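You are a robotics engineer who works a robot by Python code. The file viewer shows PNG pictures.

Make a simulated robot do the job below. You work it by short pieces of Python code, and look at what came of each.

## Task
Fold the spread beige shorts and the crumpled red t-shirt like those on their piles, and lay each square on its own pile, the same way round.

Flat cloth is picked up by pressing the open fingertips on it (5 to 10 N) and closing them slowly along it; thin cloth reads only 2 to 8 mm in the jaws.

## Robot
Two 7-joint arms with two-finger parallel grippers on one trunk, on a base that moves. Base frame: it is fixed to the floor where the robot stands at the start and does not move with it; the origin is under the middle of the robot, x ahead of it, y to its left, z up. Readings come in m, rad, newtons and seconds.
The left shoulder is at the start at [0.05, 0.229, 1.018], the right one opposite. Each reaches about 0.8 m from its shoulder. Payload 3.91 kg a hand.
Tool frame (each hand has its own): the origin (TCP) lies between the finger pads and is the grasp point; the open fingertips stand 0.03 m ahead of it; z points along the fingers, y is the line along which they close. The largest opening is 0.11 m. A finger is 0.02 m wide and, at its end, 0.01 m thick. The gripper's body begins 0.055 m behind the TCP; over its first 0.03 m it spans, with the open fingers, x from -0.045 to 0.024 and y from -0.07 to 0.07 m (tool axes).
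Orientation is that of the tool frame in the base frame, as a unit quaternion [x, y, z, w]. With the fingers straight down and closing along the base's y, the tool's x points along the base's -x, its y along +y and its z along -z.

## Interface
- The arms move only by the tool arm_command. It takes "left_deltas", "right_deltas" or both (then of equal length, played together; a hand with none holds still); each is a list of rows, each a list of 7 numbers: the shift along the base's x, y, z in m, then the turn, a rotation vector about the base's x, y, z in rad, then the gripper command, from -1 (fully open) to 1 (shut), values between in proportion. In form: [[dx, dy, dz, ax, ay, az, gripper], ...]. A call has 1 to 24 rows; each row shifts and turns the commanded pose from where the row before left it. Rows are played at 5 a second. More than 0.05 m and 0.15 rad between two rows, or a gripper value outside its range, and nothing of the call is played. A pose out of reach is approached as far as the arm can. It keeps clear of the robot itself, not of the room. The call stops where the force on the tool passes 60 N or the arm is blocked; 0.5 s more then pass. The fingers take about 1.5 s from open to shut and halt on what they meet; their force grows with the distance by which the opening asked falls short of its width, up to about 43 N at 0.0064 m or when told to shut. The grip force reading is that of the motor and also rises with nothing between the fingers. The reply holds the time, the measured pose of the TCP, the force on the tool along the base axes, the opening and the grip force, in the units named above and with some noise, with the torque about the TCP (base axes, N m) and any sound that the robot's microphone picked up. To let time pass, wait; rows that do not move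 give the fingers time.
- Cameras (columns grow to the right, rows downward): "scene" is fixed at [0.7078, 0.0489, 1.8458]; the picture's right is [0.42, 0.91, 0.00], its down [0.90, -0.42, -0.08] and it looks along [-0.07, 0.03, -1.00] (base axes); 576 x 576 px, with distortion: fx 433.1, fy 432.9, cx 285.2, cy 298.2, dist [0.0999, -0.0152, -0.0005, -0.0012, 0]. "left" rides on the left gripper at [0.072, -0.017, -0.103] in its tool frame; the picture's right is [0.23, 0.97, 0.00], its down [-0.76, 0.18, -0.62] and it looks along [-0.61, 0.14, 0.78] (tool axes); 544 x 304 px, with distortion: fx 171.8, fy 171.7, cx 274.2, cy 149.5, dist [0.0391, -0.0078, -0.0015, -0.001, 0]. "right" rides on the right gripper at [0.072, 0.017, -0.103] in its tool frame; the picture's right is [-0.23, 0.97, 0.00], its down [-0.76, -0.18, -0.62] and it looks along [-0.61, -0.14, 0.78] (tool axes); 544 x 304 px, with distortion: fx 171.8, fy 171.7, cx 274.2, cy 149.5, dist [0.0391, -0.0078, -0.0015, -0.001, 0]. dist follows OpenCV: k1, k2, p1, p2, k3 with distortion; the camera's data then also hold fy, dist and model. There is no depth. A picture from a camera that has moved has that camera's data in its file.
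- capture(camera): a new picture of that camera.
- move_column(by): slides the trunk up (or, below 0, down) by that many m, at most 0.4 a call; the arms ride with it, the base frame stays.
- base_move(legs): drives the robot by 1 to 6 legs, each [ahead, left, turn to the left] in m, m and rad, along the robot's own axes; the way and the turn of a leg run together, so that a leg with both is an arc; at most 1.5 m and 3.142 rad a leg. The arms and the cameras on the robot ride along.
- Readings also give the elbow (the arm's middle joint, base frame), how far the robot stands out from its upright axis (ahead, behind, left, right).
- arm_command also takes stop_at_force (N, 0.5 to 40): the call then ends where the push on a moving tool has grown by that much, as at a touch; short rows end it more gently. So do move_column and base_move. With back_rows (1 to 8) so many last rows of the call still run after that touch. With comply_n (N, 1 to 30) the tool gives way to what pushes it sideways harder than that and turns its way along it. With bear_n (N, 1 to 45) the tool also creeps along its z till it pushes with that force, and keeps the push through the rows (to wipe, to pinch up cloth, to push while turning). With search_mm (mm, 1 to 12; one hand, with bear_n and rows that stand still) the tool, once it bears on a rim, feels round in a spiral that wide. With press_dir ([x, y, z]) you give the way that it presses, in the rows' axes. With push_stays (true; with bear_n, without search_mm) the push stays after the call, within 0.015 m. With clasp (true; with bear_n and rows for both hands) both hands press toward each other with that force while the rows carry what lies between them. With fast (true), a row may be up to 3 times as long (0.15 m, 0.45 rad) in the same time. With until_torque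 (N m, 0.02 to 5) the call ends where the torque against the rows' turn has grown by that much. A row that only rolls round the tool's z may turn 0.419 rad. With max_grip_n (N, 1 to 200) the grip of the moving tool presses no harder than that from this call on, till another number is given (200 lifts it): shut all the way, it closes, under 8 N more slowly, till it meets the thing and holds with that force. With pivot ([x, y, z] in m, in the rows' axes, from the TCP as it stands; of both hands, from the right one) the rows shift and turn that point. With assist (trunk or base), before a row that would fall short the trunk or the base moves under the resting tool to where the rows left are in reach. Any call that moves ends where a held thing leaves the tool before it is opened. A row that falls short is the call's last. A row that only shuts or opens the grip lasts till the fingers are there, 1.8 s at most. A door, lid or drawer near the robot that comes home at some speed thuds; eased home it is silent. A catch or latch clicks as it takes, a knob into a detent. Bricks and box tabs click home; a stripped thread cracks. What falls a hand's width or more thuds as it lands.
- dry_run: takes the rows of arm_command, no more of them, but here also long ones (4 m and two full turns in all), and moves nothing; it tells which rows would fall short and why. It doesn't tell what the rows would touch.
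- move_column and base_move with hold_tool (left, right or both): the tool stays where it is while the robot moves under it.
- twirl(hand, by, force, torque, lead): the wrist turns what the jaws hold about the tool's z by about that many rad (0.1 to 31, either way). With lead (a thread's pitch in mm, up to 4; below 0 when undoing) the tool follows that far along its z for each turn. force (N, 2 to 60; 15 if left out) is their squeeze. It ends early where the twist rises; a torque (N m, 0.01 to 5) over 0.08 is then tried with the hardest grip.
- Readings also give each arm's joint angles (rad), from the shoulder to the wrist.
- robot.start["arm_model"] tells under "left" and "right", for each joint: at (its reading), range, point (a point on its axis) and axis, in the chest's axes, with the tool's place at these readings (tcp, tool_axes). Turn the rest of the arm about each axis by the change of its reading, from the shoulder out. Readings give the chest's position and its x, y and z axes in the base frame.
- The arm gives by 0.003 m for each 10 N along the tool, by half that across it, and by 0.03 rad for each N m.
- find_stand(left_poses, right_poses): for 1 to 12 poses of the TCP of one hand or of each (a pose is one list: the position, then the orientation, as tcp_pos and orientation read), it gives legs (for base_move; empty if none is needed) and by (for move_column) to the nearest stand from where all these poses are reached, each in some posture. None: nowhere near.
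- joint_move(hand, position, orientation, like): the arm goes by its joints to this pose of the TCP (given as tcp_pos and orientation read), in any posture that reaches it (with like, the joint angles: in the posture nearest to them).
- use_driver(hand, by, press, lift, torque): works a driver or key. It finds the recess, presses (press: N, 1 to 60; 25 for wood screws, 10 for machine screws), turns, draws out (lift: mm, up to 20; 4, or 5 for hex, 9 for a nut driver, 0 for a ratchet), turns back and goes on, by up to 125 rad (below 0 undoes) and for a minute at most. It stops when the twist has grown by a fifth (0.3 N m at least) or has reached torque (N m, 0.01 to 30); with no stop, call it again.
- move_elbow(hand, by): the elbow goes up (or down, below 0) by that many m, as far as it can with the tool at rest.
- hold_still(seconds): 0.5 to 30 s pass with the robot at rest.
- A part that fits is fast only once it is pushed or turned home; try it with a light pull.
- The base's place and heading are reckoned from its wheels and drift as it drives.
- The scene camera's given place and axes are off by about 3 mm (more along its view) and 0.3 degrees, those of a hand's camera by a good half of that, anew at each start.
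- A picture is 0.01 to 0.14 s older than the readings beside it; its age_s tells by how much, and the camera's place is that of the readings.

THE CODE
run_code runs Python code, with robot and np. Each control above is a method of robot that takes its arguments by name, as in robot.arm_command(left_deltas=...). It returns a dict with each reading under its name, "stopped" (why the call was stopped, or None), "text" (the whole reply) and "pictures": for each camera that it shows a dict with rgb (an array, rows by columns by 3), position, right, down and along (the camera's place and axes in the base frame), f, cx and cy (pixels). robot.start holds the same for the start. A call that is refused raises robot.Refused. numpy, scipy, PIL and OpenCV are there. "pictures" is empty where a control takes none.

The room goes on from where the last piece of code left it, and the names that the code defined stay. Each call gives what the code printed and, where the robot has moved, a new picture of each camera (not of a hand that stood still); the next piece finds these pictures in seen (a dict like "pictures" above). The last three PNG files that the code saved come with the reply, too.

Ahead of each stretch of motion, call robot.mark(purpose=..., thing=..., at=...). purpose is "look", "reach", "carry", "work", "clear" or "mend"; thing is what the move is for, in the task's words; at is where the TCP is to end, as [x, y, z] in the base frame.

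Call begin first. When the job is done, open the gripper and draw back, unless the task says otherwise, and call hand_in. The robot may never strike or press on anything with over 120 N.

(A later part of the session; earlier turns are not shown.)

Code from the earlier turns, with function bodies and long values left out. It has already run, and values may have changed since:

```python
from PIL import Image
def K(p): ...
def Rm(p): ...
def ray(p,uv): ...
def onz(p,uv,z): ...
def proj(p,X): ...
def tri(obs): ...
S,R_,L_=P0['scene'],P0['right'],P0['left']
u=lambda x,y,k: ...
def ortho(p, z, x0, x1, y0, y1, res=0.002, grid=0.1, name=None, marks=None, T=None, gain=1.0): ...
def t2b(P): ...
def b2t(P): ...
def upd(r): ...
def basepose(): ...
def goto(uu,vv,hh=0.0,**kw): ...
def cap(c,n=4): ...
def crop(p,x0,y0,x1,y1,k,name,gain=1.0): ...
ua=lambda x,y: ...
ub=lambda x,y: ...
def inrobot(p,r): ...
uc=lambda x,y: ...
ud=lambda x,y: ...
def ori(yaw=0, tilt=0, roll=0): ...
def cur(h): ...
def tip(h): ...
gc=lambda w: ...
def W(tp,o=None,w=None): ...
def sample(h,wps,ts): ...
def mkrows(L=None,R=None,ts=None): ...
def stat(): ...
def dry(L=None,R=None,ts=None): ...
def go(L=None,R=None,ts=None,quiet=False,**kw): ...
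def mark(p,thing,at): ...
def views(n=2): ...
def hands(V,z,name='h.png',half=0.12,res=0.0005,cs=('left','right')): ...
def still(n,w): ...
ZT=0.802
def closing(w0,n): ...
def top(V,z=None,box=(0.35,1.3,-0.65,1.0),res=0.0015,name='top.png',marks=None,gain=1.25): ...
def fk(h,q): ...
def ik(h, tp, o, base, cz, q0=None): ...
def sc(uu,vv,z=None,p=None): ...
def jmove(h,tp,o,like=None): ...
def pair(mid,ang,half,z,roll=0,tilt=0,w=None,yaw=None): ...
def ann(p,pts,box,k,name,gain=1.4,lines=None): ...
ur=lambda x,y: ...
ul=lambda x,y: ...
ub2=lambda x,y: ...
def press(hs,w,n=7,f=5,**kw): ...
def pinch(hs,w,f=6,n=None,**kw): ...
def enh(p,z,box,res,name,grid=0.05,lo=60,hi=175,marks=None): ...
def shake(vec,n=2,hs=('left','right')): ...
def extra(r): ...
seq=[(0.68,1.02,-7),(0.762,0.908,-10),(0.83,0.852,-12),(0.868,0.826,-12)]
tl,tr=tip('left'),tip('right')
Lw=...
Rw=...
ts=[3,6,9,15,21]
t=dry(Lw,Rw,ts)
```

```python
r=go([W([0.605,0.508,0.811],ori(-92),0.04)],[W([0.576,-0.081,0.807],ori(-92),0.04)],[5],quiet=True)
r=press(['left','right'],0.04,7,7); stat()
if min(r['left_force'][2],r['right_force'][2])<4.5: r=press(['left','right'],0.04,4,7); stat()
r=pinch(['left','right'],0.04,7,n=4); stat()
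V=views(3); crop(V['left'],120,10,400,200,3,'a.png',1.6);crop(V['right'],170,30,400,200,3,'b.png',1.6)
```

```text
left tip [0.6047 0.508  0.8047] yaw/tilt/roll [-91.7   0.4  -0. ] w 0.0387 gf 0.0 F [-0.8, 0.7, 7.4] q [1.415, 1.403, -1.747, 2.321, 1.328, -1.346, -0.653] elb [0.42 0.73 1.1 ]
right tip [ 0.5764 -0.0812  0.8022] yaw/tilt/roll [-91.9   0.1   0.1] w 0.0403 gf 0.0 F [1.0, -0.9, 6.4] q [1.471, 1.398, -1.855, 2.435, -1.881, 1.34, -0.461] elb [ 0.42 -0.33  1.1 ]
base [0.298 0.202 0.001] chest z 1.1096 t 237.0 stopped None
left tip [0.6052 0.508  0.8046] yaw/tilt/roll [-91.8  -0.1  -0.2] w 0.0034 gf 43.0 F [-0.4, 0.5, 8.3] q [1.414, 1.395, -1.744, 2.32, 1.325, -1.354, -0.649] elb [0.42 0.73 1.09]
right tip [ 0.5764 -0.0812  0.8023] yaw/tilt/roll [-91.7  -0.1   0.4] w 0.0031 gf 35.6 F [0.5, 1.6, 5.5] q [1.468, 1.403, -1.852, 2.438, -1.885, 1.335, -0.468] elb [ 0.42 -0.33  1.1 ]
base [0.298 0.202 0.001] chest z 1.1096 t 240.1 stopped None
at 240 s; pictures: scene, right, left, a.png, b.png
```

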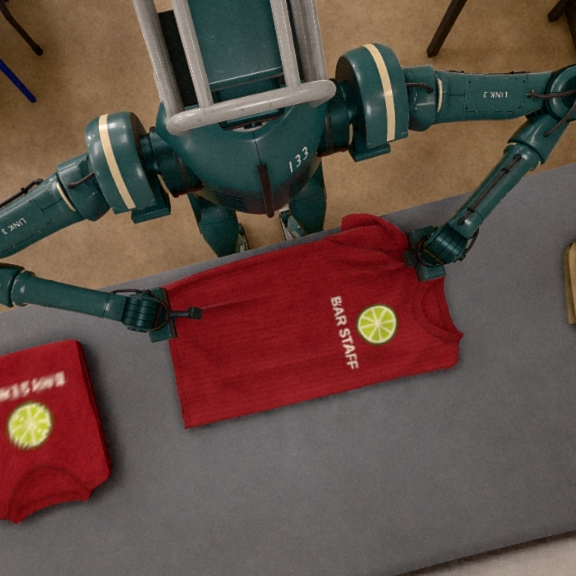

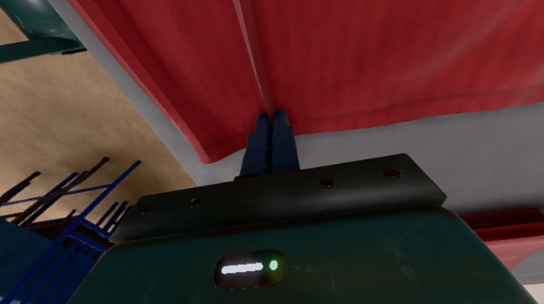

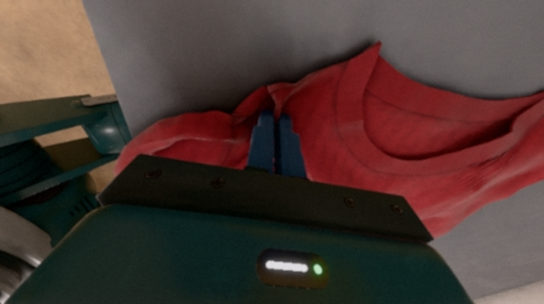

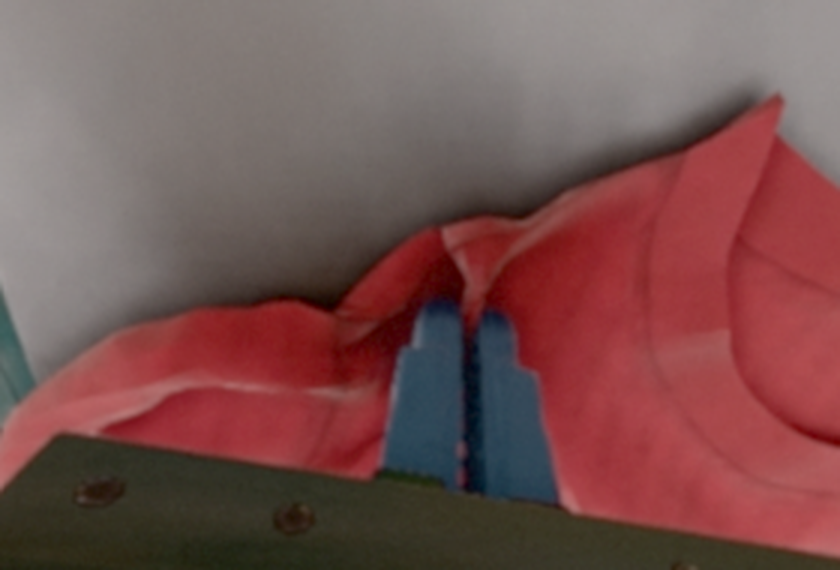

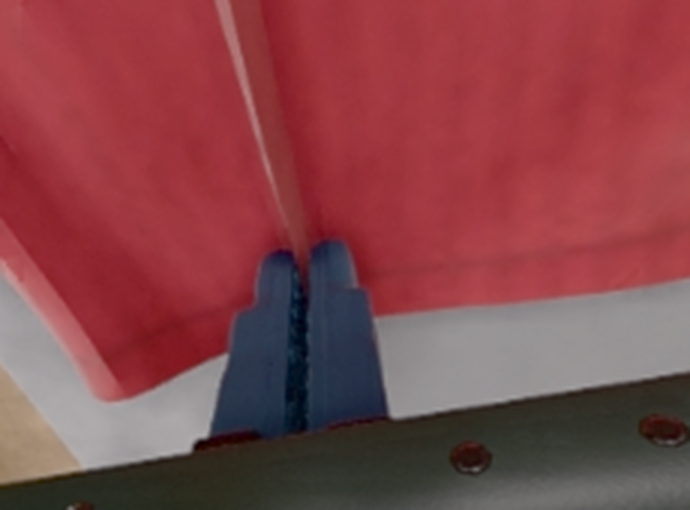

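```python
mark("work","red t-shirt",[0.608,0.509,0.826])
tl0,tr0=tip('left'),tip('right')
def both(seq,dl=0.003):
    return [W(tl0+[x,dl,h],ori(-92.5,0,ro)) for x,h,ro in seq],[W(tr0+[x,-dl,h],ori(-92.5,0,ro*0.5)) for x,h,ro in seq]
Lw,Rw=both([(0.014,0.03,0),(0.068,0.11,3),(0.138,0.185,6),(0.205,0.228,8)])
ts=[3,8,13,17]; t=dry(Lw,Rw,ts)
if 'every row' in t:
    r=go(Lw,Rw,ts); V=views(4); top(V,box=(0.35,1.15,-0.25,0.75),res=0.0008,gain=1.8)
```

```text
left_deltas 17 max step 0.021 0.01
right_deltas 17 max step 0.021 0.005
every row is in reach
left tip [0.8096 0.5105 1.0306] yaw/tilt/roll [-92.5   0.5   8. ] w 0.0034 gf 42.5 F [-0.3, -0.8, -0.8] q [1.801, 0.946, -1.449, 1.574, 1.639, -1.756, -0.977] elb [0.54 0.67 1.16]
right tip [ 0.7809 -0.0842  1.028 ] yaw/tilt/roll [-92.8   0.3   3.5] w 0.0028 gf 36.3 F [0.5, 0.5, -0.4] q [1.864, 0.935, -1.531, 1.648, -1.419, 1.792, -0.792] elb [ 0.54 -0.26  1.17]
base [0.298 0.202 0.001] chest z 1.1079 t 244.3 stopped None
at 245 s; pictures: scene, right, left, top.png
```

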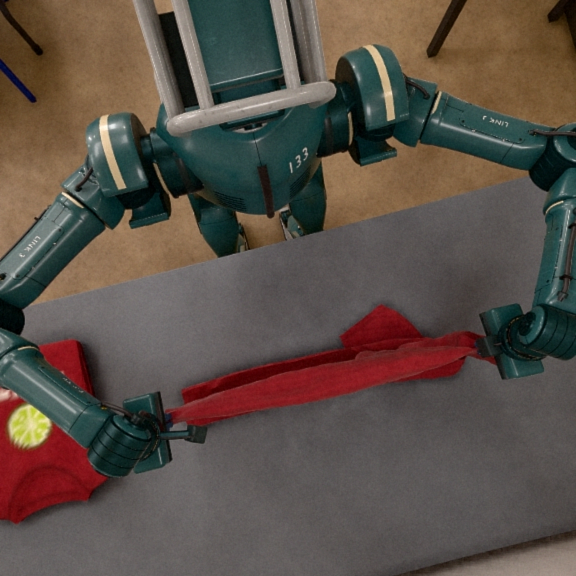

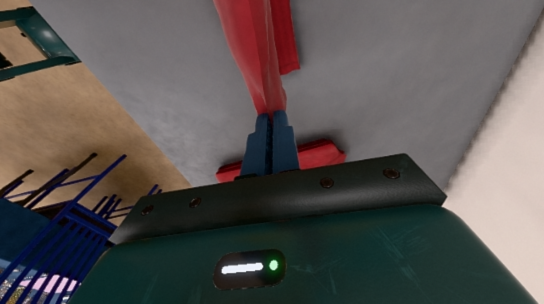

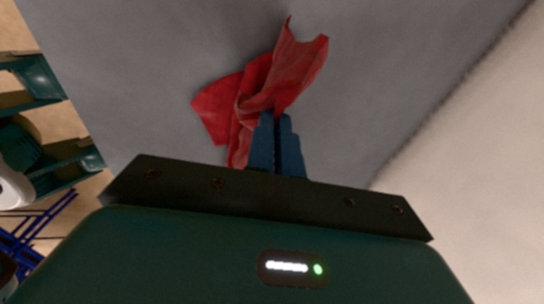

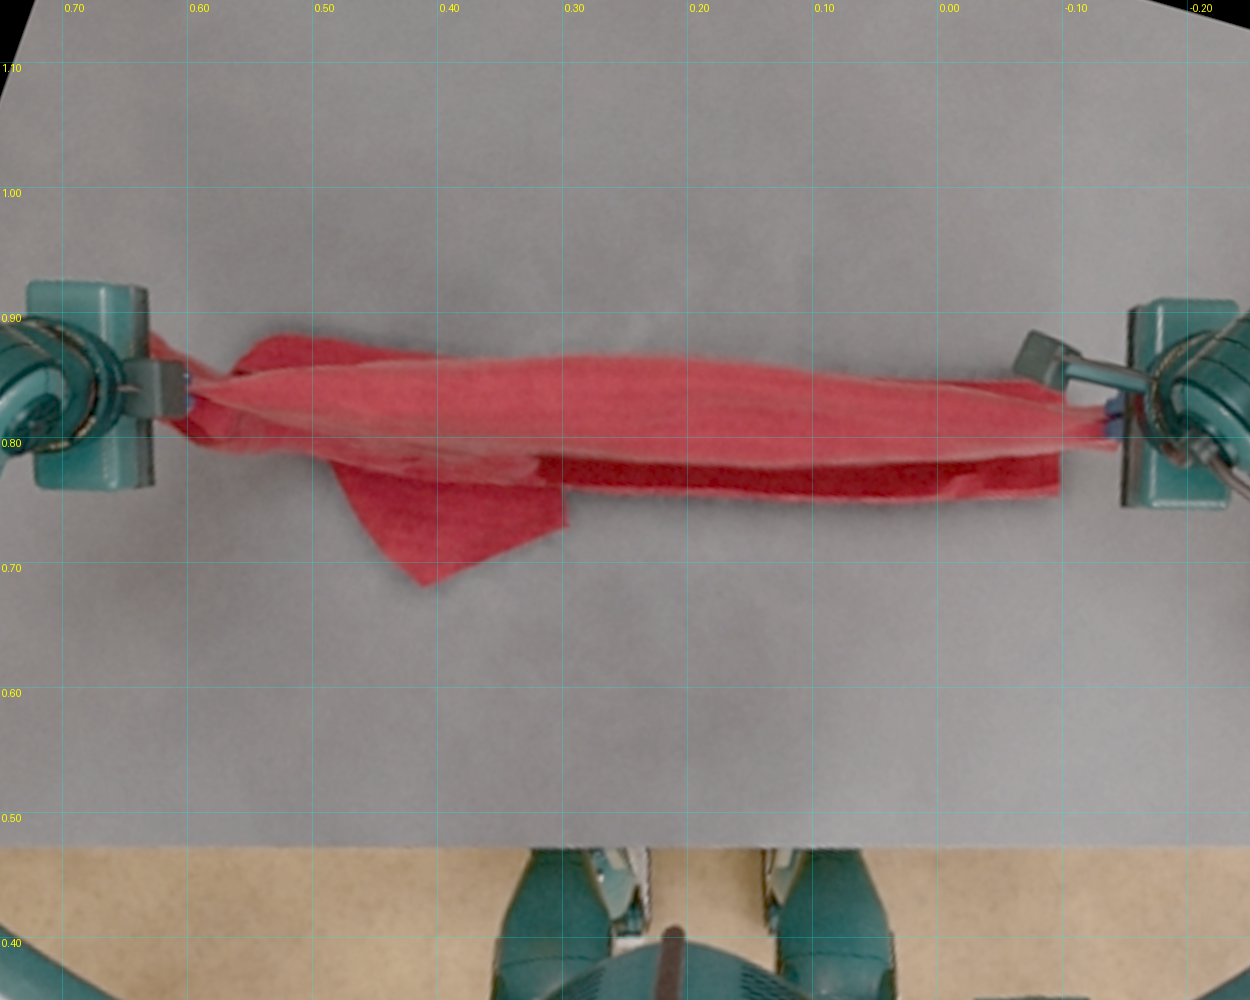

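```python
Lw,Rw=both([(0.183,0.198,10),(0.108,0.105,14),(0.045,0.052,16),(0.012,0.024,16)],0.004)
ts=[2,8,13,17]; t=dry(Lw,Rw,ts)
if 'every row' in t:
    r=go(Lw,Rw,ts); V=views(4); top(V,box=(0.35,1.15,-0.25,0.75),res=0.0008,gain=1.8)
```

```text
left_deltas 17 max step 0.021 0.018
right_deltas 17 max step 0.021 0.014
every row is in reach
left tip [0.6172 0.5121 0.8277] yaw/tilt/roll [-92.4   0.   15.9] w 0.0034 gf 42.6 F [0.0, -0.4, -0.1] q [1.367, 1.566, -1.688, 2.491, 1.08, -1.215, -0.6] elb [0.37 0.74 1.1 ]
right tip [ 0.5907 -0.0861  0.8255] yaw/tilt/roll [-92.2   0.    7.9] w 0.0028 gf 36.0 F [0.6, 0.7, 0.0] q [1.47, 1.475, -1.775, 2.51, -1.951, 1.339, -0.449] elb [ 0.4  -0.33  1.1 ]
base [0.298 0.202 0.001] chest z 1.1082 t 250.0 stopped None
at 251 s; pictures: scene, right, left, top.png
```

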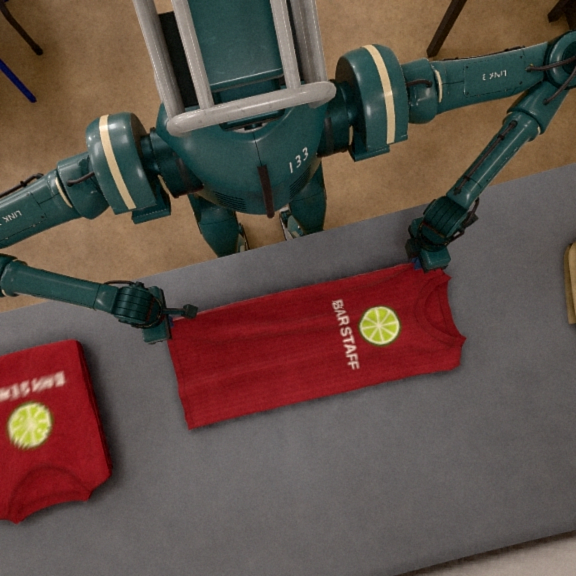

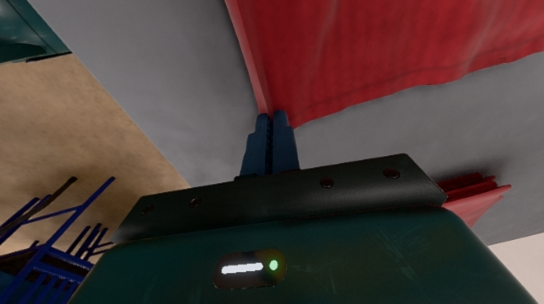

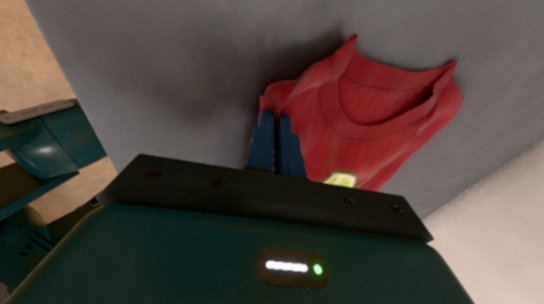

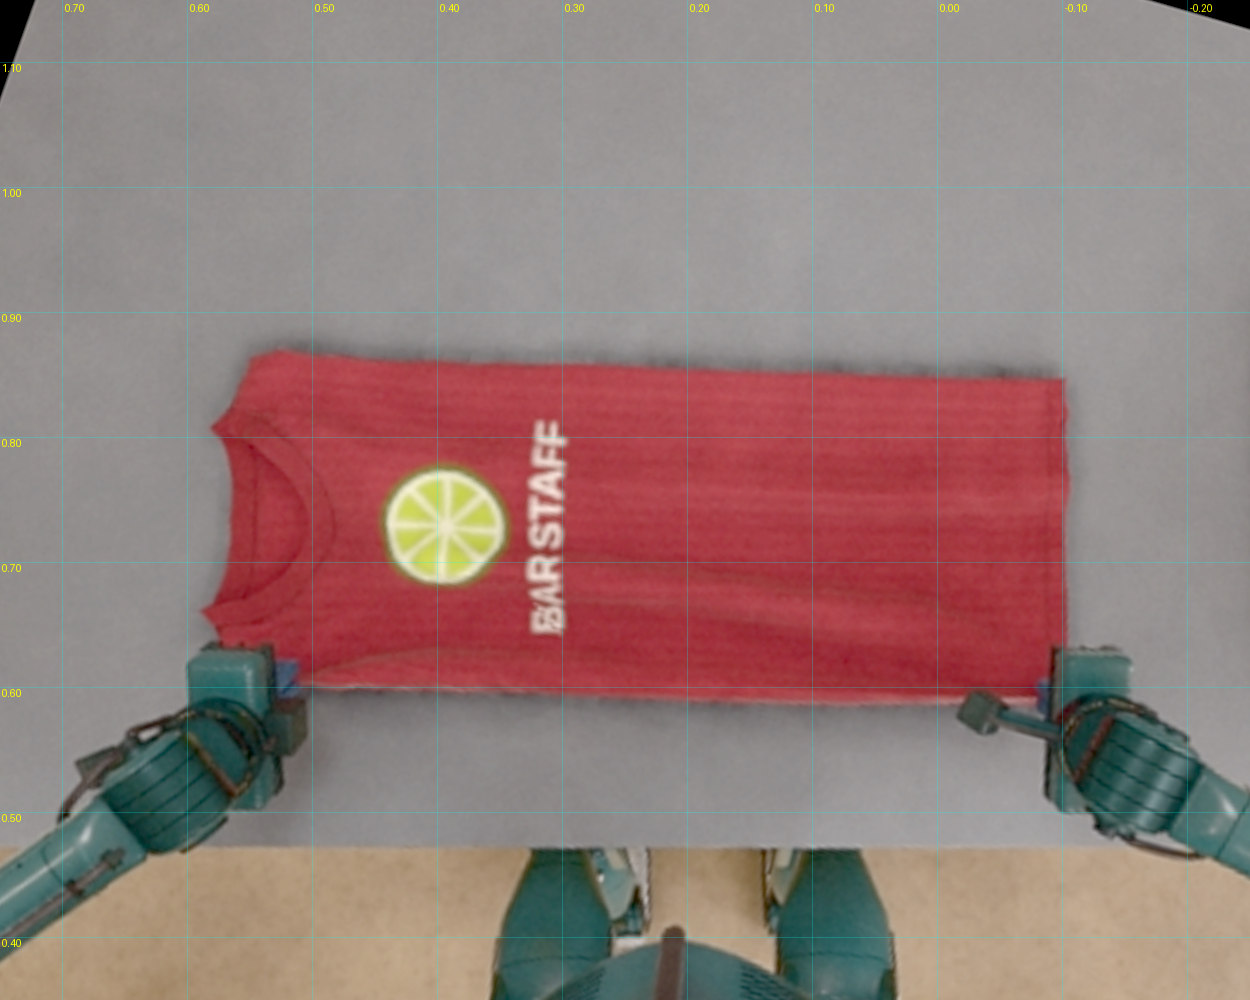

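```python
mark("reach","red t-shirt",[0.825,0.212,0.81])
tl,tr=tip('left'),tip('right')
Lw=[W(tl+[-0.002,-0.002,-0.004],ori(-92.4,0,13),0.03),W(tl+[-0.03,-0.002,-0.002],ori(-92.4,0,0),0.035),W(tl+[-0.025,0,0.05],ori(-85,0,-3),0.045),W([0.61,0.38,0.92],ori(-42),0.06),W([0.622,0.218,0.875],ori(-1.5),0.06)]
Rw=[W(tr+[-0.002,0.002,-0.004],ori(-92.3,0,5),0.03),W(tr+[-0.028,0.002,-0.002],ori(-92.3,0,-6),0.035),W(tr+[-0.02,0,0.05],ori(-85,0,-8),0.045),W([0.73,0.03,0.93],ori(-42),0.06),W([0.825,0.212,0.875],ori(-1.5),0.06)]
ts=[3,6,9,16,24]; t=dry(Lw,Rw,ts)
if 'every row' in t:
    r=go(Lw,Rw,ts); V=views(4); top(V,box=(0.35,1.15,-0.25,0.75),res=0.0008,gain=1.8); hands(V,0.812,half=0.22,res=0.0007)
```

```text
left_deltas 24 max step 0.026 0.107
right_deltas 24 max step 0.037 0.109
every row is in reach
left tip [0.6216 0.2183 0.875 ] yaw/tilt/roll [-1.4 -0.   0.3] w 0.0611 gf 0.1 F [0.0, 0.3, -0.1] q [1.59, 0.335, -1.637, 2.065, 1.56, -1.515, 1.705] elb [0.65 0.52 1.11]
right tip [0.8229 0.2128 0.8754] yaw/tilt/roll [-1.9 -0.3  0.2] w 0.0598 gf 0.1 F [0.1, 0.0, 0.1] q [1.574, 0.11, -1.623, 1.171, -1.541, 1.524, -2.047] elb [ 0.66 -0.04  1.11]
base [0.298 0.202 0.001] chest z 1.109 t 256.6 stopped None
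at 257 s; pictures: scene, right, left, top.png, h.png
```

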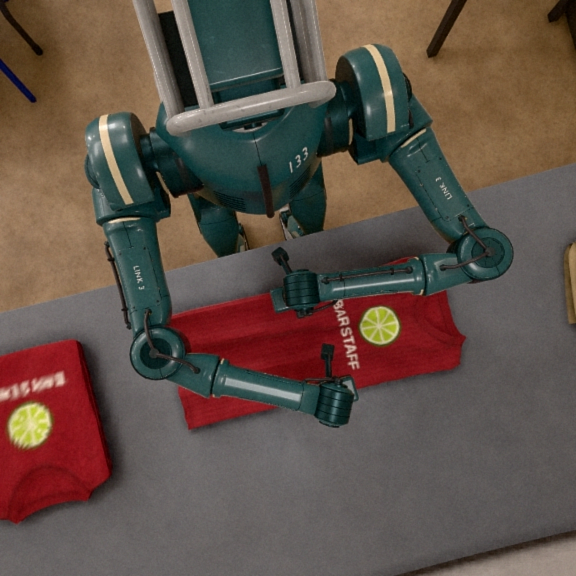

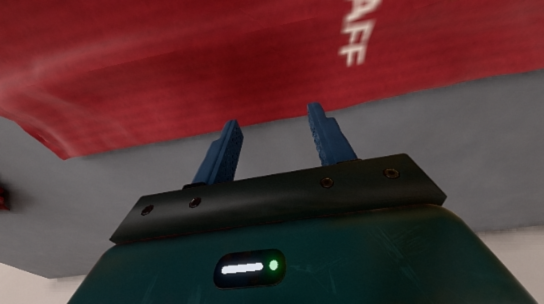

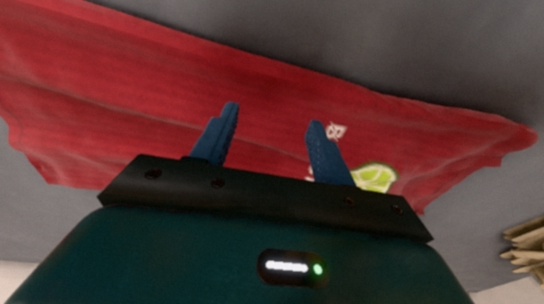

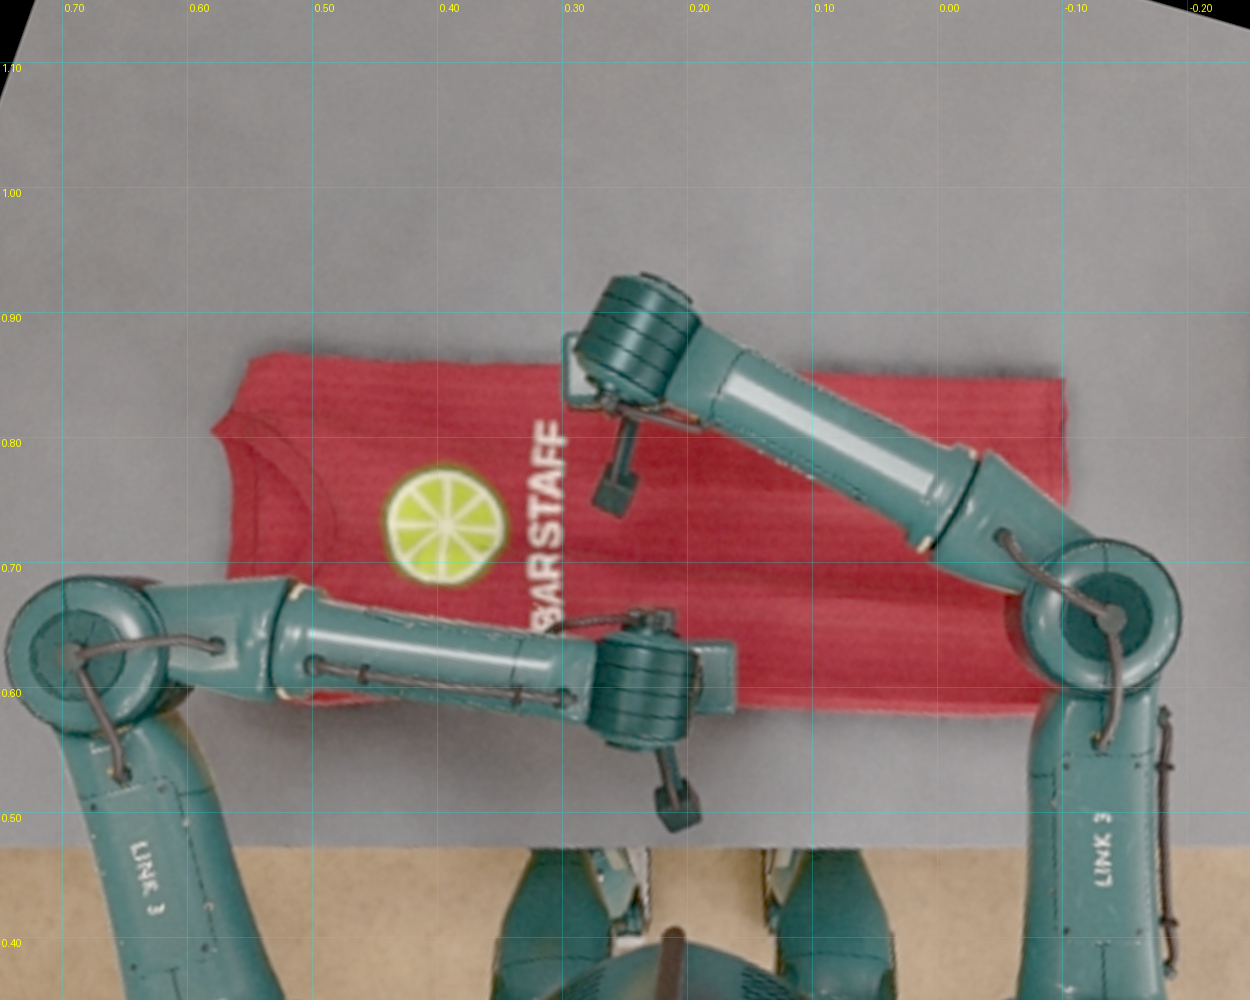

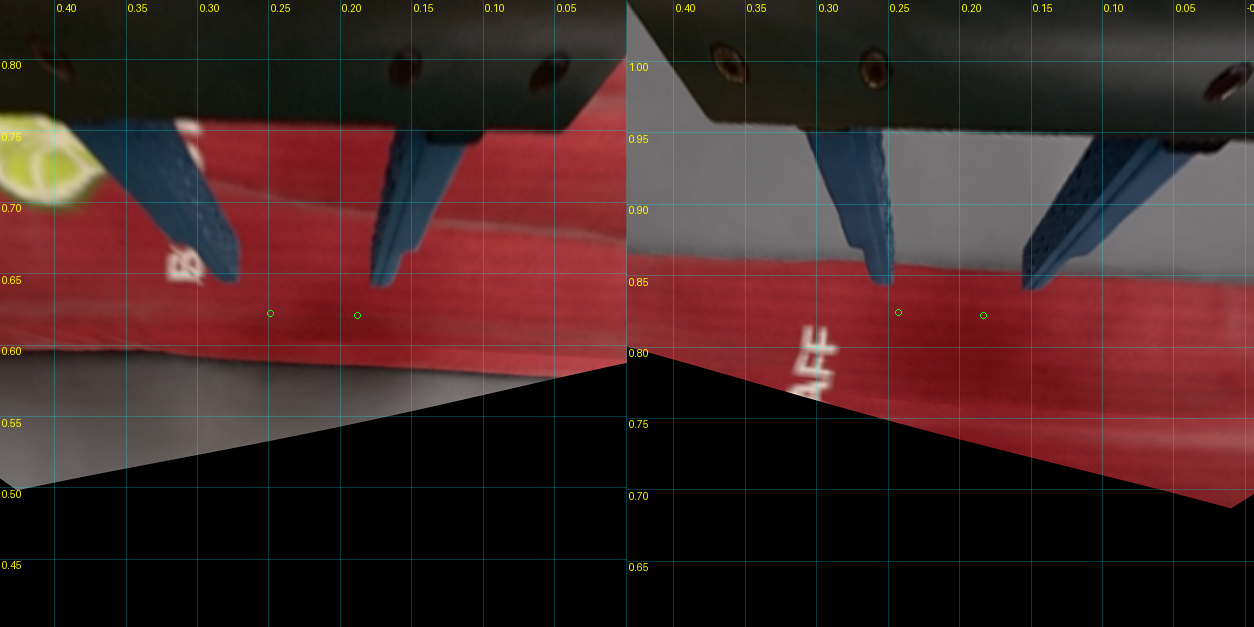

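```python
r=go([W([0.615,0.217,0.813],ori(-2),0.06)],[W([0.826,0.209,0.811],ori(-2),0.06)],[5],quiet=True)
r=press(['left','right'],0.06,8,8); stat()
if min(r['left_force'][2],r['right_force'][2])<5: r=press(['left','right'],0.06,4,8); stat()
r=pinch(['left','right'],0.06,8,n=5); stat()
V=views(3); crop(V['left'],120,10,400,200,3,'a.png',1.6);crop(V['right'],120,10,400,200,3,'b.png',1.6)
print(b2t(onz(R_,[(27,241),(2,232)],0.75)), b2t(onz(R_,[(0,118),(14,110)],0.0)))
```

```text
left tip [0.6157 0.2163 0.8067] yaw/tilt/roll [-2.2  0.  -0.2] w 0.0595 gf 0.1 F [-0.5, -0.4, 7.0] q [1.461, 0.323, -1.752, 2.044, 1.379, -1.426, 1.705] elb [0.65 0.51 1.07]
right tip [0.826  0.2094 0.8028] yaw/tilt/roll [-2.   0.3  0. ] w 0.0598 gf 0.0 F [-0.1, -0.7, 8.4] q [1.459, 0.098, -1.688, 1.126, -1.621, 1.405, -2.068] elb [ 0.66 -0.04  1.07]
base [0.298 0.202 0.001] chest z 1.109 t 260.1 stopped None
left tip [0.6158 0.2163 0.8066] yaw/tilt/roll [-2.3  0.3 -0.2] w 0.0068 gf 23.9 F [-0.5, -0.3, 9.2] q [1.459, 0.323, -1.751, 2.047, 1.372, -1.428, 1.707] elb [0.65 0.51 1.07]
right tip [0.8257 0.2094 0.8029] yaw/tilt/roll [-1.7  0.5 -0.1] w 0.0065 gf 16.9 F [-0.1, -1.0, 7.4] q [1.459, 0.098, -1.689, 1.129, -1.623, 1.405, -2.066] elb [ 0.66 -0.04  1.07]
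base [0.298 0.202 0.001] chest z 1.109 t 267.3 stopped None
[[ 1.33288739 -1.44699537  0.75      ]
 [ 1.22408668 -1.48320706  0.75      ]] [[ 0.90657817 -2.08924824  0.        ]
 [ 0.848245   -1.92039402  0.        ]]
at 267 s; pictures: scene, right, left, a.png, b.png
```

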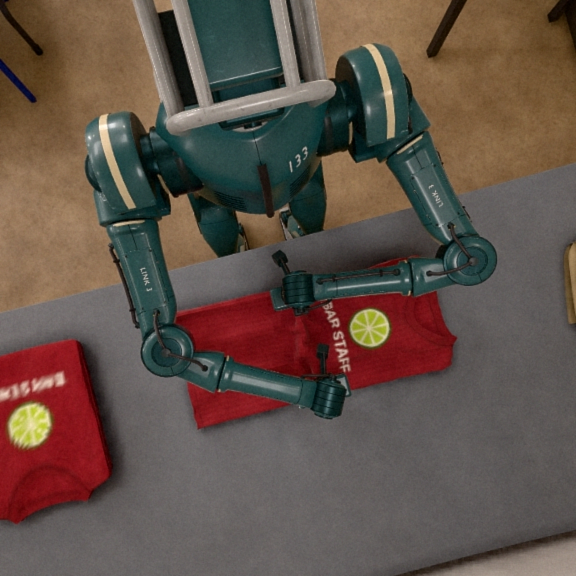

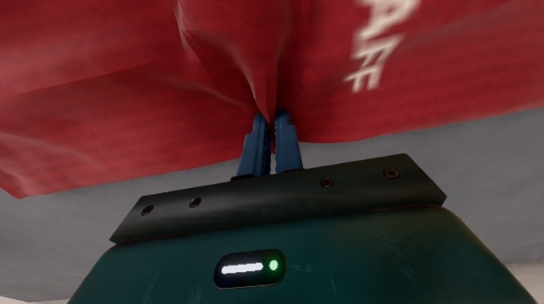

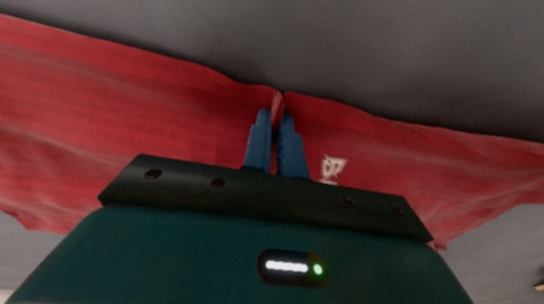

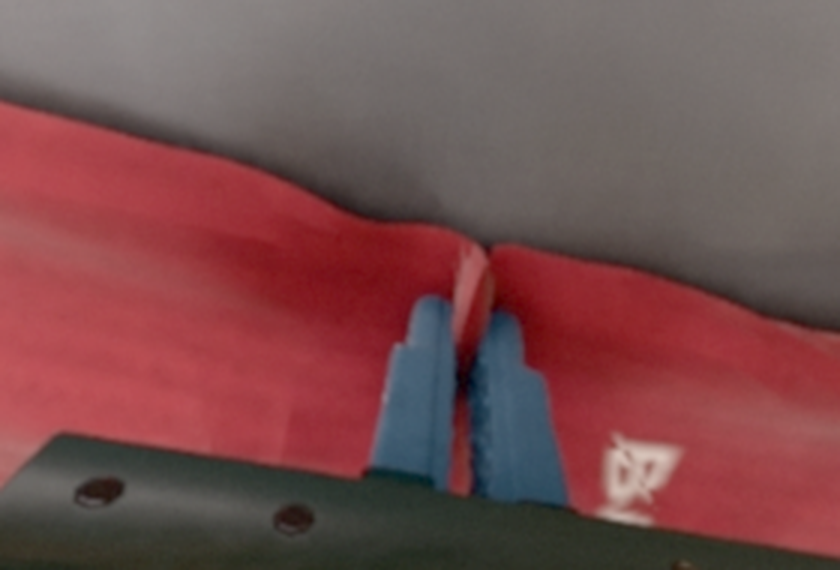

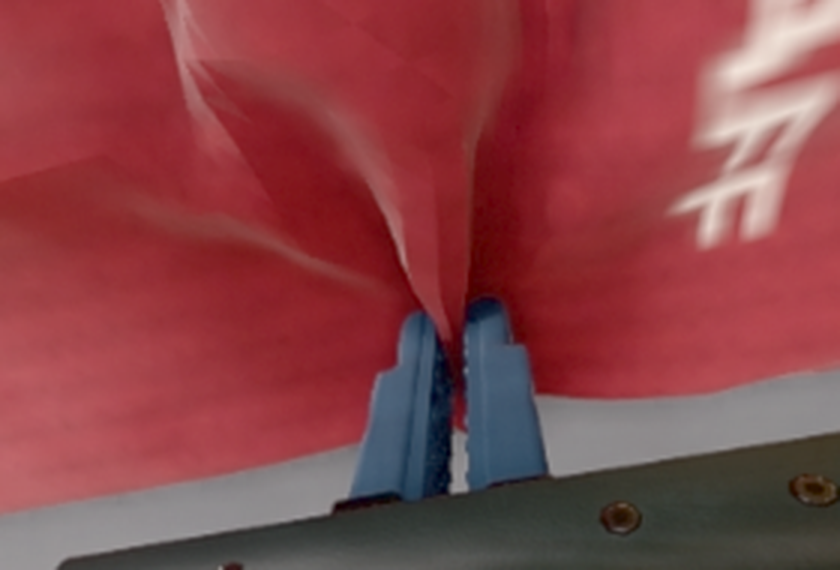

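```python
mark("carry","red t-shirt",[0.60,-0.42,0.86])
r=upd(robot.move_column(by=0.15)); extra(r); stat()
hf=0.1062
ws=[pair((0.72,0.213),-2,hf,1.08),pair((0.72,0.21),-6,hf,1.19,3),pair((0.72,0.205),-35,hf,1.215,16),pair((0.72,0.202),-63,hf,1.215,30),pair((0.72,0.20),-88.5,hf,1.215,42)]
Lw=[a for a,b in ws];Rw=[b for a,b in ws]; ts=[4,9,14,19,24]
t=dry(Lw,Rw,ts)
if 'every row' in t:
    r=go(Lw,Rw,ts); V=views(4); crop(V['left'],120,0,350,190,4,'a.png',1.8);crop(V['right'],100,0,350,190,4,'b.png',1.6)
```

```text
left tip [0.6161 0.2169 0.952 ] yaw/tilt/roll [-2.2  0.1 -0.1] w 0.0068 gf 23.8 F [0.3, 0.2, -0.2] q [1.454, 0.323, -1.756, 2.044, 1.365, -1.424, 1.707] elb [0.65 0.51 1.22]
right tip [0.8261 0.2094 0.9474] yaw/tilt/roll [-1.8  0.4 -0.1] w 0.0065 gf 16.7 F [0.2, 0.0, -0.2] q [1.45, 0.096, -1.689, 1.127, -1.63, 1.4, -2.066] elb [ 0.66 -0.03  1.22]
base [0.298 0.202 0.001] chest z 1.2583 t 269.8 stopped None
left_deltas 24 max step 0.036 0.111
right_deltas 24 max step 0.037 0.111
every row is in reach
left tip [0.7166 0.3067 1.2154] yaw/tilt/roll [-88.3   0.   42.1] w 0.0065 gf 22.3 F [-0.4, -0.6, -1.7] q [2.171, 0.641, -1.665, 2.313, 1.377, -1.534, 0.134] elb [0.57 0.6  1.4 ]
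right tip [0.7227 0.0938 1.2158] yaw/tilt/roll [-88.5  -0.3  42.3] w 0.0065 gf 15.7 F [0.5, -0.4, -0.5] q [1.957, 0.703, -1.463, 2.323, -1.848, 1.642, 0.007] elb [ 0.58 -0.21  1.35]
base [0.298 0.202 0.001] chest z 1.258 t 275.1 stopped None
at 276 s; pictures: scene, right, left, a.png, b.png
```

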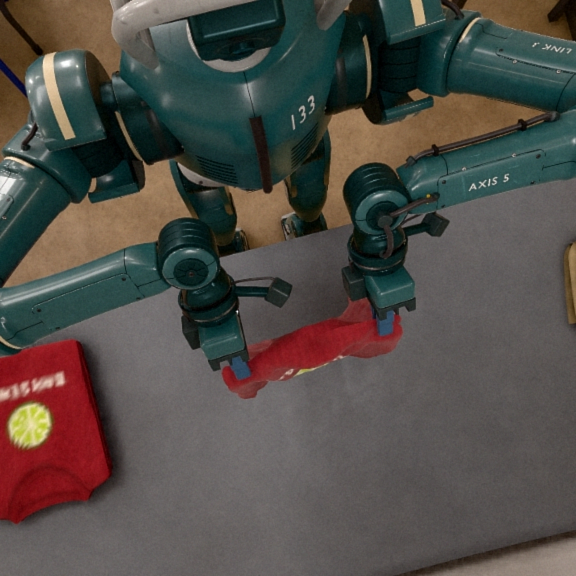

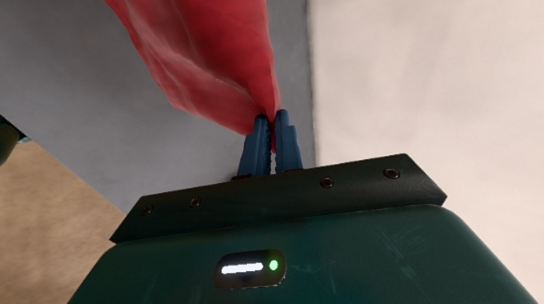

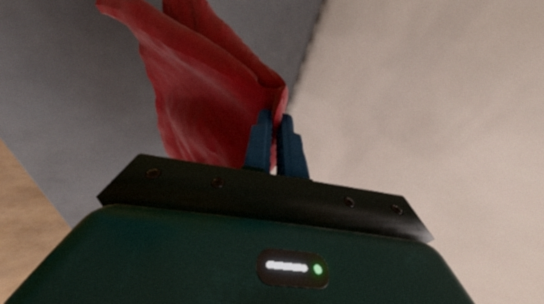

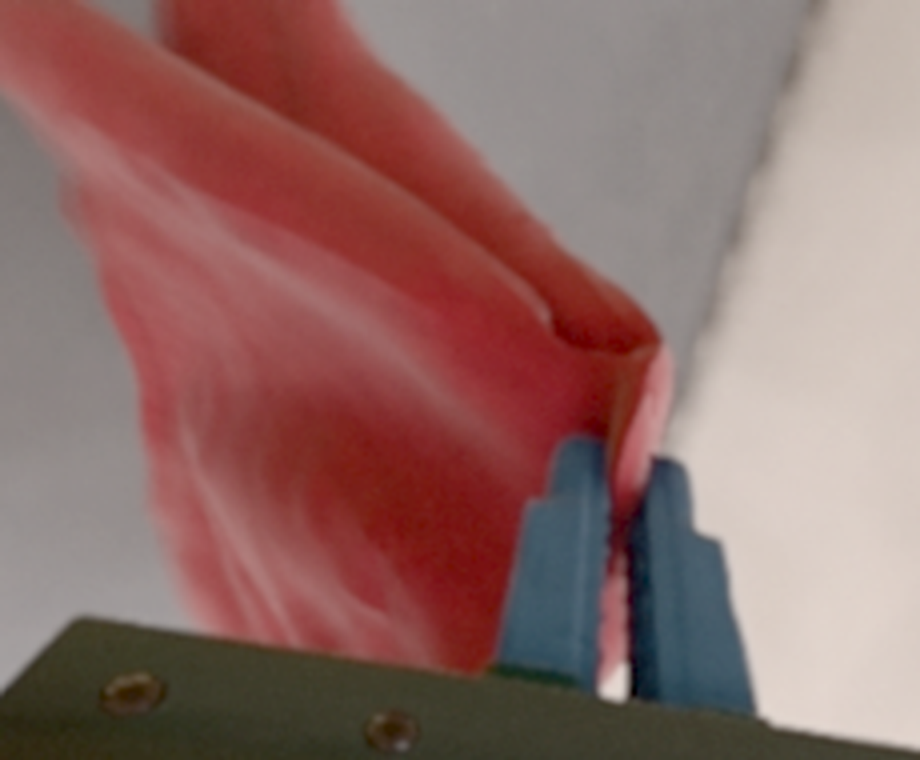

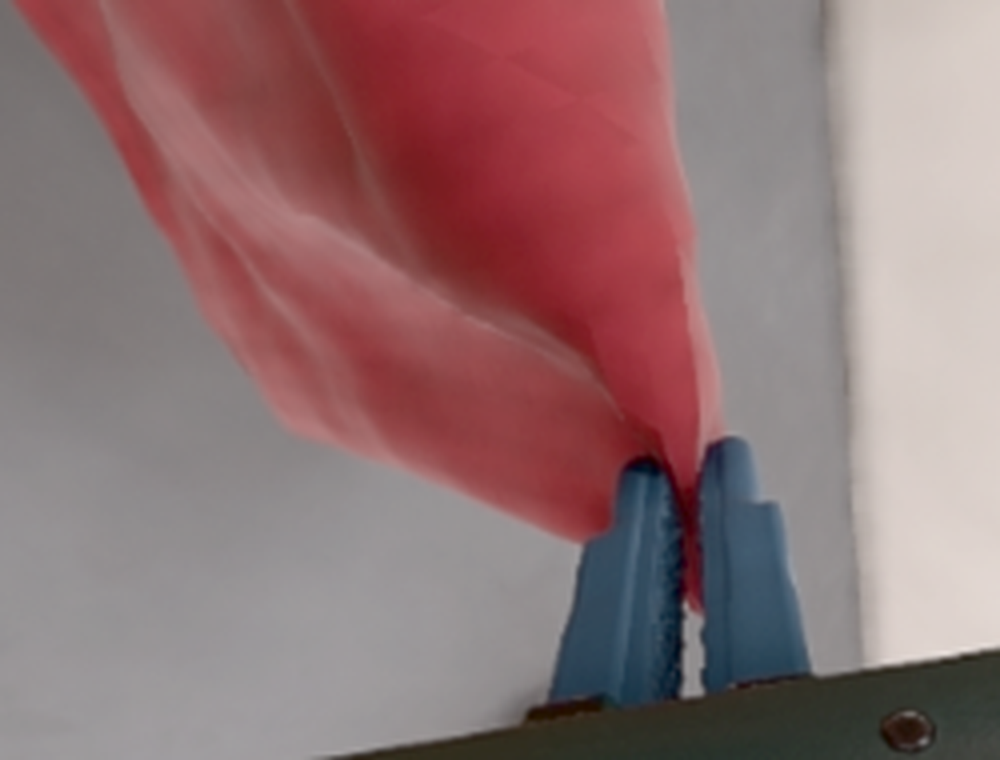

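```python
r=goto(0.175,-0.425); extra(r); stat()
V=views(5)
PT=[(0.58,-0.29),(0.578,-0.55),(0.893,-0.28),(0.90,-0.555),(0.927,-0.338),(0.931,-0.485),(0.738,-0.423)]
A=ortho(V['left'],0.835,0.42,1.05,-0.7,-0.15,res=0.001,T=t2b,grid=0.05,gain=1.5,marks=PT);B=ortho(V['right'],0.835,0.42,1.05,-0.7,-0.15,res=0.001,T=t2b,grid=0.05,gain=1.5,marks=PT)
Image.fromarray(np.hstack([np.array(A),np.array(B)])).save('c.png')
ann(V['scene'],[tip('left'),tip('right')],(0,150,250,560),2,'a.png',1.5)
```

```text
left tip [ 0.5865 -0.3351  1.2161] yaw/tilt/roll [-89.7   0.1  42. ] w 0.0065 gf 22.8 F [0.1, -0.5, -1.7] q [2.171, 0.639, -1.663, 2.311, 1.379, -1.536, 0.134] elb [ 0.44 -0.04  1.4 ]
right tip [ 0.5871 -0.5481  1.2165] yaw/tilt/roll [-89.9  -0.2  42.1] w 0.0065 gf 15.7 F [0.0, 0.1, -0.5] q [1.958, 0.705, -1.461, 2.32, -1.845, 1.641, 0.0] elb [ 0.44 -0.85  1.35]
base [ 0.166 -0.428 -0.029] chest z 1.2581 t 282.9 stopped None
at 284 s; pictures: scene, right, left, c.png, a.png
```

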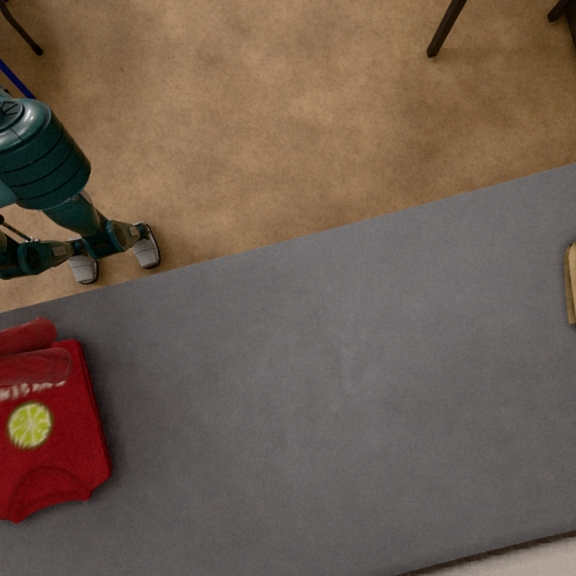

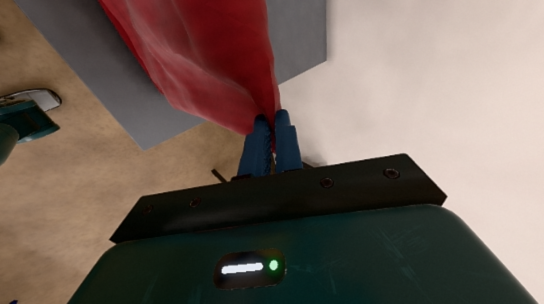

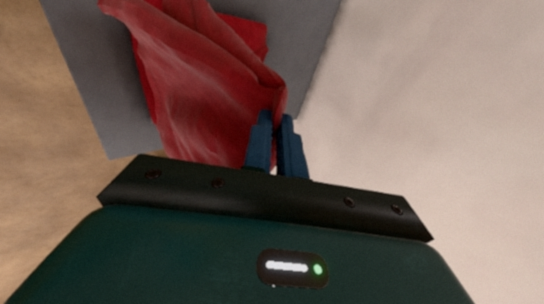

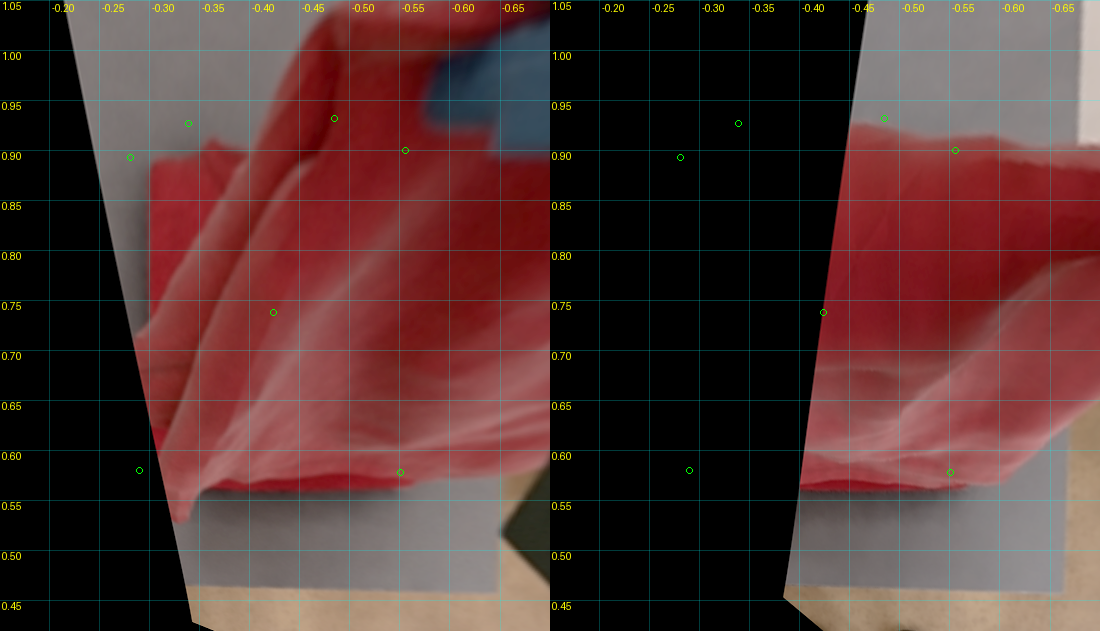

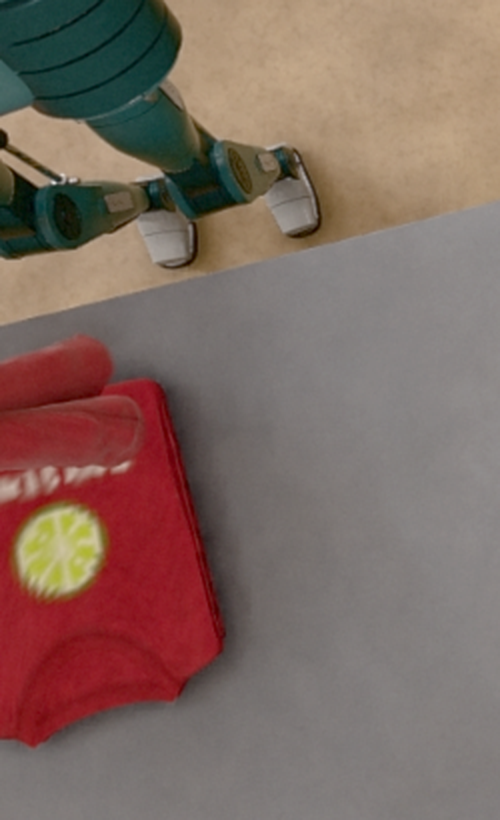

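```python
stat(); V=views(4)
print('table corner R',np.round(b2t(onz(V['right'],[(142,150),(327,60)],ZT)),3).tolist(),'L',np.round(b2t(onz(V['left'],[(109,159)],ZT)),3))
print('pile (left cam)',np.round(b2t(onz(V['left'],[(267,27),(268,51),(220,13)],0.835)),3).tolist())
print('hem, right cam',np.round(b2t(onz(V['right'],[(102,2),(140,62),(170,103)],0.925)),3).tolist())
print('hem, left cam',np.round(b2t(onz(V['left'],[(99,8),(133,35),(153,85),(164,148)],0.925)),3).tolist())
print('scene hem',np.round(b2t(onz(V['scene'],[(42,319),(55,335)],0.925)),3).tolist(),'collar half',np.round(b2t(onz(V['scene'],[(65,349),(72,368),(55,383)],0.915)),3).tolist())
angT=-90.3; dT=np.array([np.cos(np.radians(angT+90)),np.sin(np.radians(angT+90))]); midT=np.array([0.586,-0.435])
seq=[(0.19,1.22,50),(0.39,1.195,58),(0.378,1.155,58),(0.335,1.115,58),(0.25,1.07,58),(0.17,1.005,58),(0.075,0.92,58),(0.022,0.88,60)]
ws=[pair(midT+dT*s_,angT,hf,z,ro) for s_,z,ro in seq]
Lw=[a for a,b in ws];Rw=[b for a,b in ws]; ts=[7,14,16,19,23,27,32,36]
t=dry(Lw,Rw,ts)
```

```text
left tip [ 0.5865 -0.3351  1.2161] yaw/tilt/roll [-89.7   0.1  42. ] w 0.0065 gf 22.8 F [0.1, -0.5, -1.7] q [2.171, 0.639, -1.663, 2.311, 1.379, -1.536, 0.134] elb [ 0.44 -0.04  1.4 ]
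right tip [ 0.5871 -0.5481  1.2165] yaw/tilt/roll [-89.9  -0.2  42.1] w 0.0065 gf 15.7 F [0.0, 0.1, -0.5] q [1.958, 0.705, -1.461, 2.32, -1.845, 1.641, 0.0] elb [ 0.44 -0.85  1.35]
base [ 0.166 -0.428 -0.029] chest z 1.2581 t 282.9 stopped None
table corner R [[0.453, -0.673, 0.802], [1.249, -0.703, 0.802]] L [ 0.457 -0.672  0.802]
pile (left cam) [[0.892, -0.305, 0.835], [0.912, -0.365, 0.835], [0.743, -0.299, 0.835]]
hem, right cam [[0.555, -0.416, 0.925], [0.553, -0.493, 0.925], [0.557, -0.569, 0.925]]
hem, left cam [[0.52, -0.319, 0.925], [0.55, -0.346, 0.925], [0.562, -0.424, 0.925], [0.559, -0.577, 0.925]]
scene hem [[0.532, -0.304, 0.925], [0.571, -0.286, 0.925]] collar half [[0.603, -0.278, 0.915], [0.645, -0.273, 0.915], [0.666, -0.312, 0.915]]
left_deltas 36 max step 0.038 0.02
right_deltas 36 max step 0.038 0.02
right hand would fall short: row 16, 17, 18 (row 16: joint 3, 5 at its end (1 is at the shoulder); short by 0.025 m and 0.017 rad; another posture of the arm reaches the last pose; with assist the robot looks for a place from which the rows are in reach)
at 284 s; pictures: scene
```

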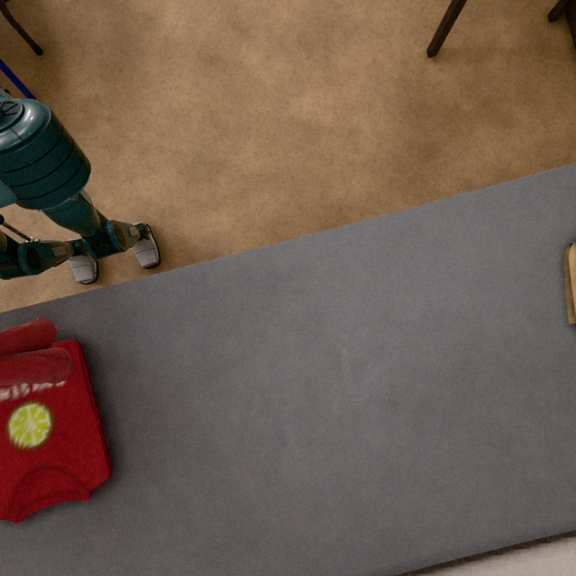

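```python
angT=-91.0; dT=np.array([np.cos(np.radians(angT+90)),np.sin(np.radians(angT+90))]); midT=np.array([0.586,-0.432])
def drape(re,full=True):
    seq=[(0.19,1.22,50),(0.39,1.195,58),(0.378,1.155,58),(0.335,1.115,57),(0.25,1.07,55),(0.17,1.005,(55+re)/2),(0.075,0.92,re),(0.022,0.88,re)]+([(0.0,0.86,re)] if full else [])
    Lw=[pair(midT+dT*s_,angT,hf,z,max(ro,55) if s_<0.3 and z<1.1 else ro)[0] for s_,z,ro in seq]; Rw=[pair(midT+dT*s_,angT,hf,z,ro)[1] for s_,z,ro in seq]
    return Lw,Rw,[7,14,16,19,23,27,32,36]+([40] if full else [])
for re in(50,42,35):
    print(re); t=dry(*drape(re))
```

```text
50
left_deltas 40 max step 0.038 0.02
right_deltas 40 max step 0.038 0.02
right hand would fall short: row 19, 20 (row 19: joint 3, 5 at its end (1 is at the shoulder); short by 0.01 m and 0.017 rad; another posture of the arm reaches the last pose; with assist the robot looks for a place from which the rows are in reach)
42
left_deltas 40 max step 0.038 0.02
right_deltas 40 max step 0.038 0.028
every row is in reach
35
left_deltas 40 max step 0.038 0.02
right_deltas 40 max step 0.038 0.044
every row is in reach
at 284 s; pictures: scene
```

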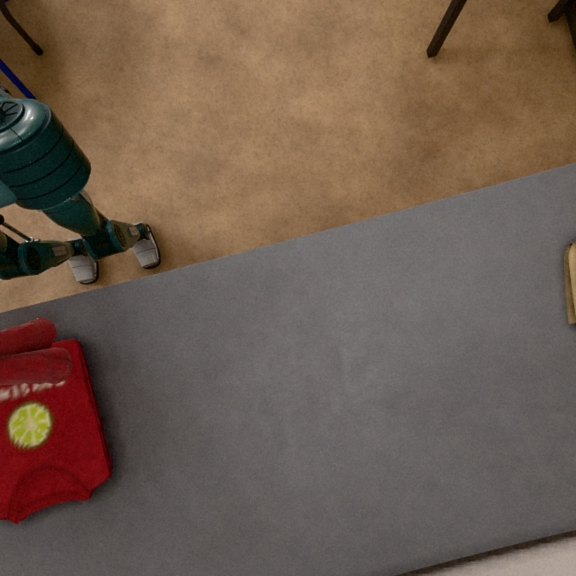

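```python
mark("carry","red t-shirt",[0.588,-0.326,0.86])
Lw,Rw,ts=drape(42,False)
r=go(Lw[:2],Rw[:2],ts[:2],quiet=True)
if not r['stopped']:
    r=go(Lw[2:],Rw[2:],[x-14 for x in ts[2:]]); V=views(5)
    enh(V['scene'],0.86,(0.48,1.05,-0.6,-0.18),0.0006,'a.png',marks=PT)
    crop(V['left'],150,10,380,190,4,'b.png',1.8);crop(V['right'],100,0,380,190,4,'c.png',1.6)
```

```text
left tip [ 0.6097 -0.3265  0.8798] yaw/tilt/roll [-91.2  -0.2  54.6] w 0.0062 gf 21.9 F [0.5, -0.3, -1.6] q [1.223, 0.527, -2.161, 2.065, -0.045, -1.485, 0.508] elb [ 0.48 -0.07  1.15]
right tip [ 0.6056 -0.5386  0.8795] yaw/tilt/roll [-90.7  -0.2  42.1] w 0.0062 gf 16.0 F [0.7, -0.3, 0.0] q [1.344, 0.513, -2.121, 2.059, -2.857, 1.326, 0.419] elb [ 0.48 -0.8   1.18]
base [ 0.166 -0.428 -0.029] chest z 1.2572 t 292.4 stopped None
at 294 s; pictures: scene, right, left, a.png, b.png, c.png
```

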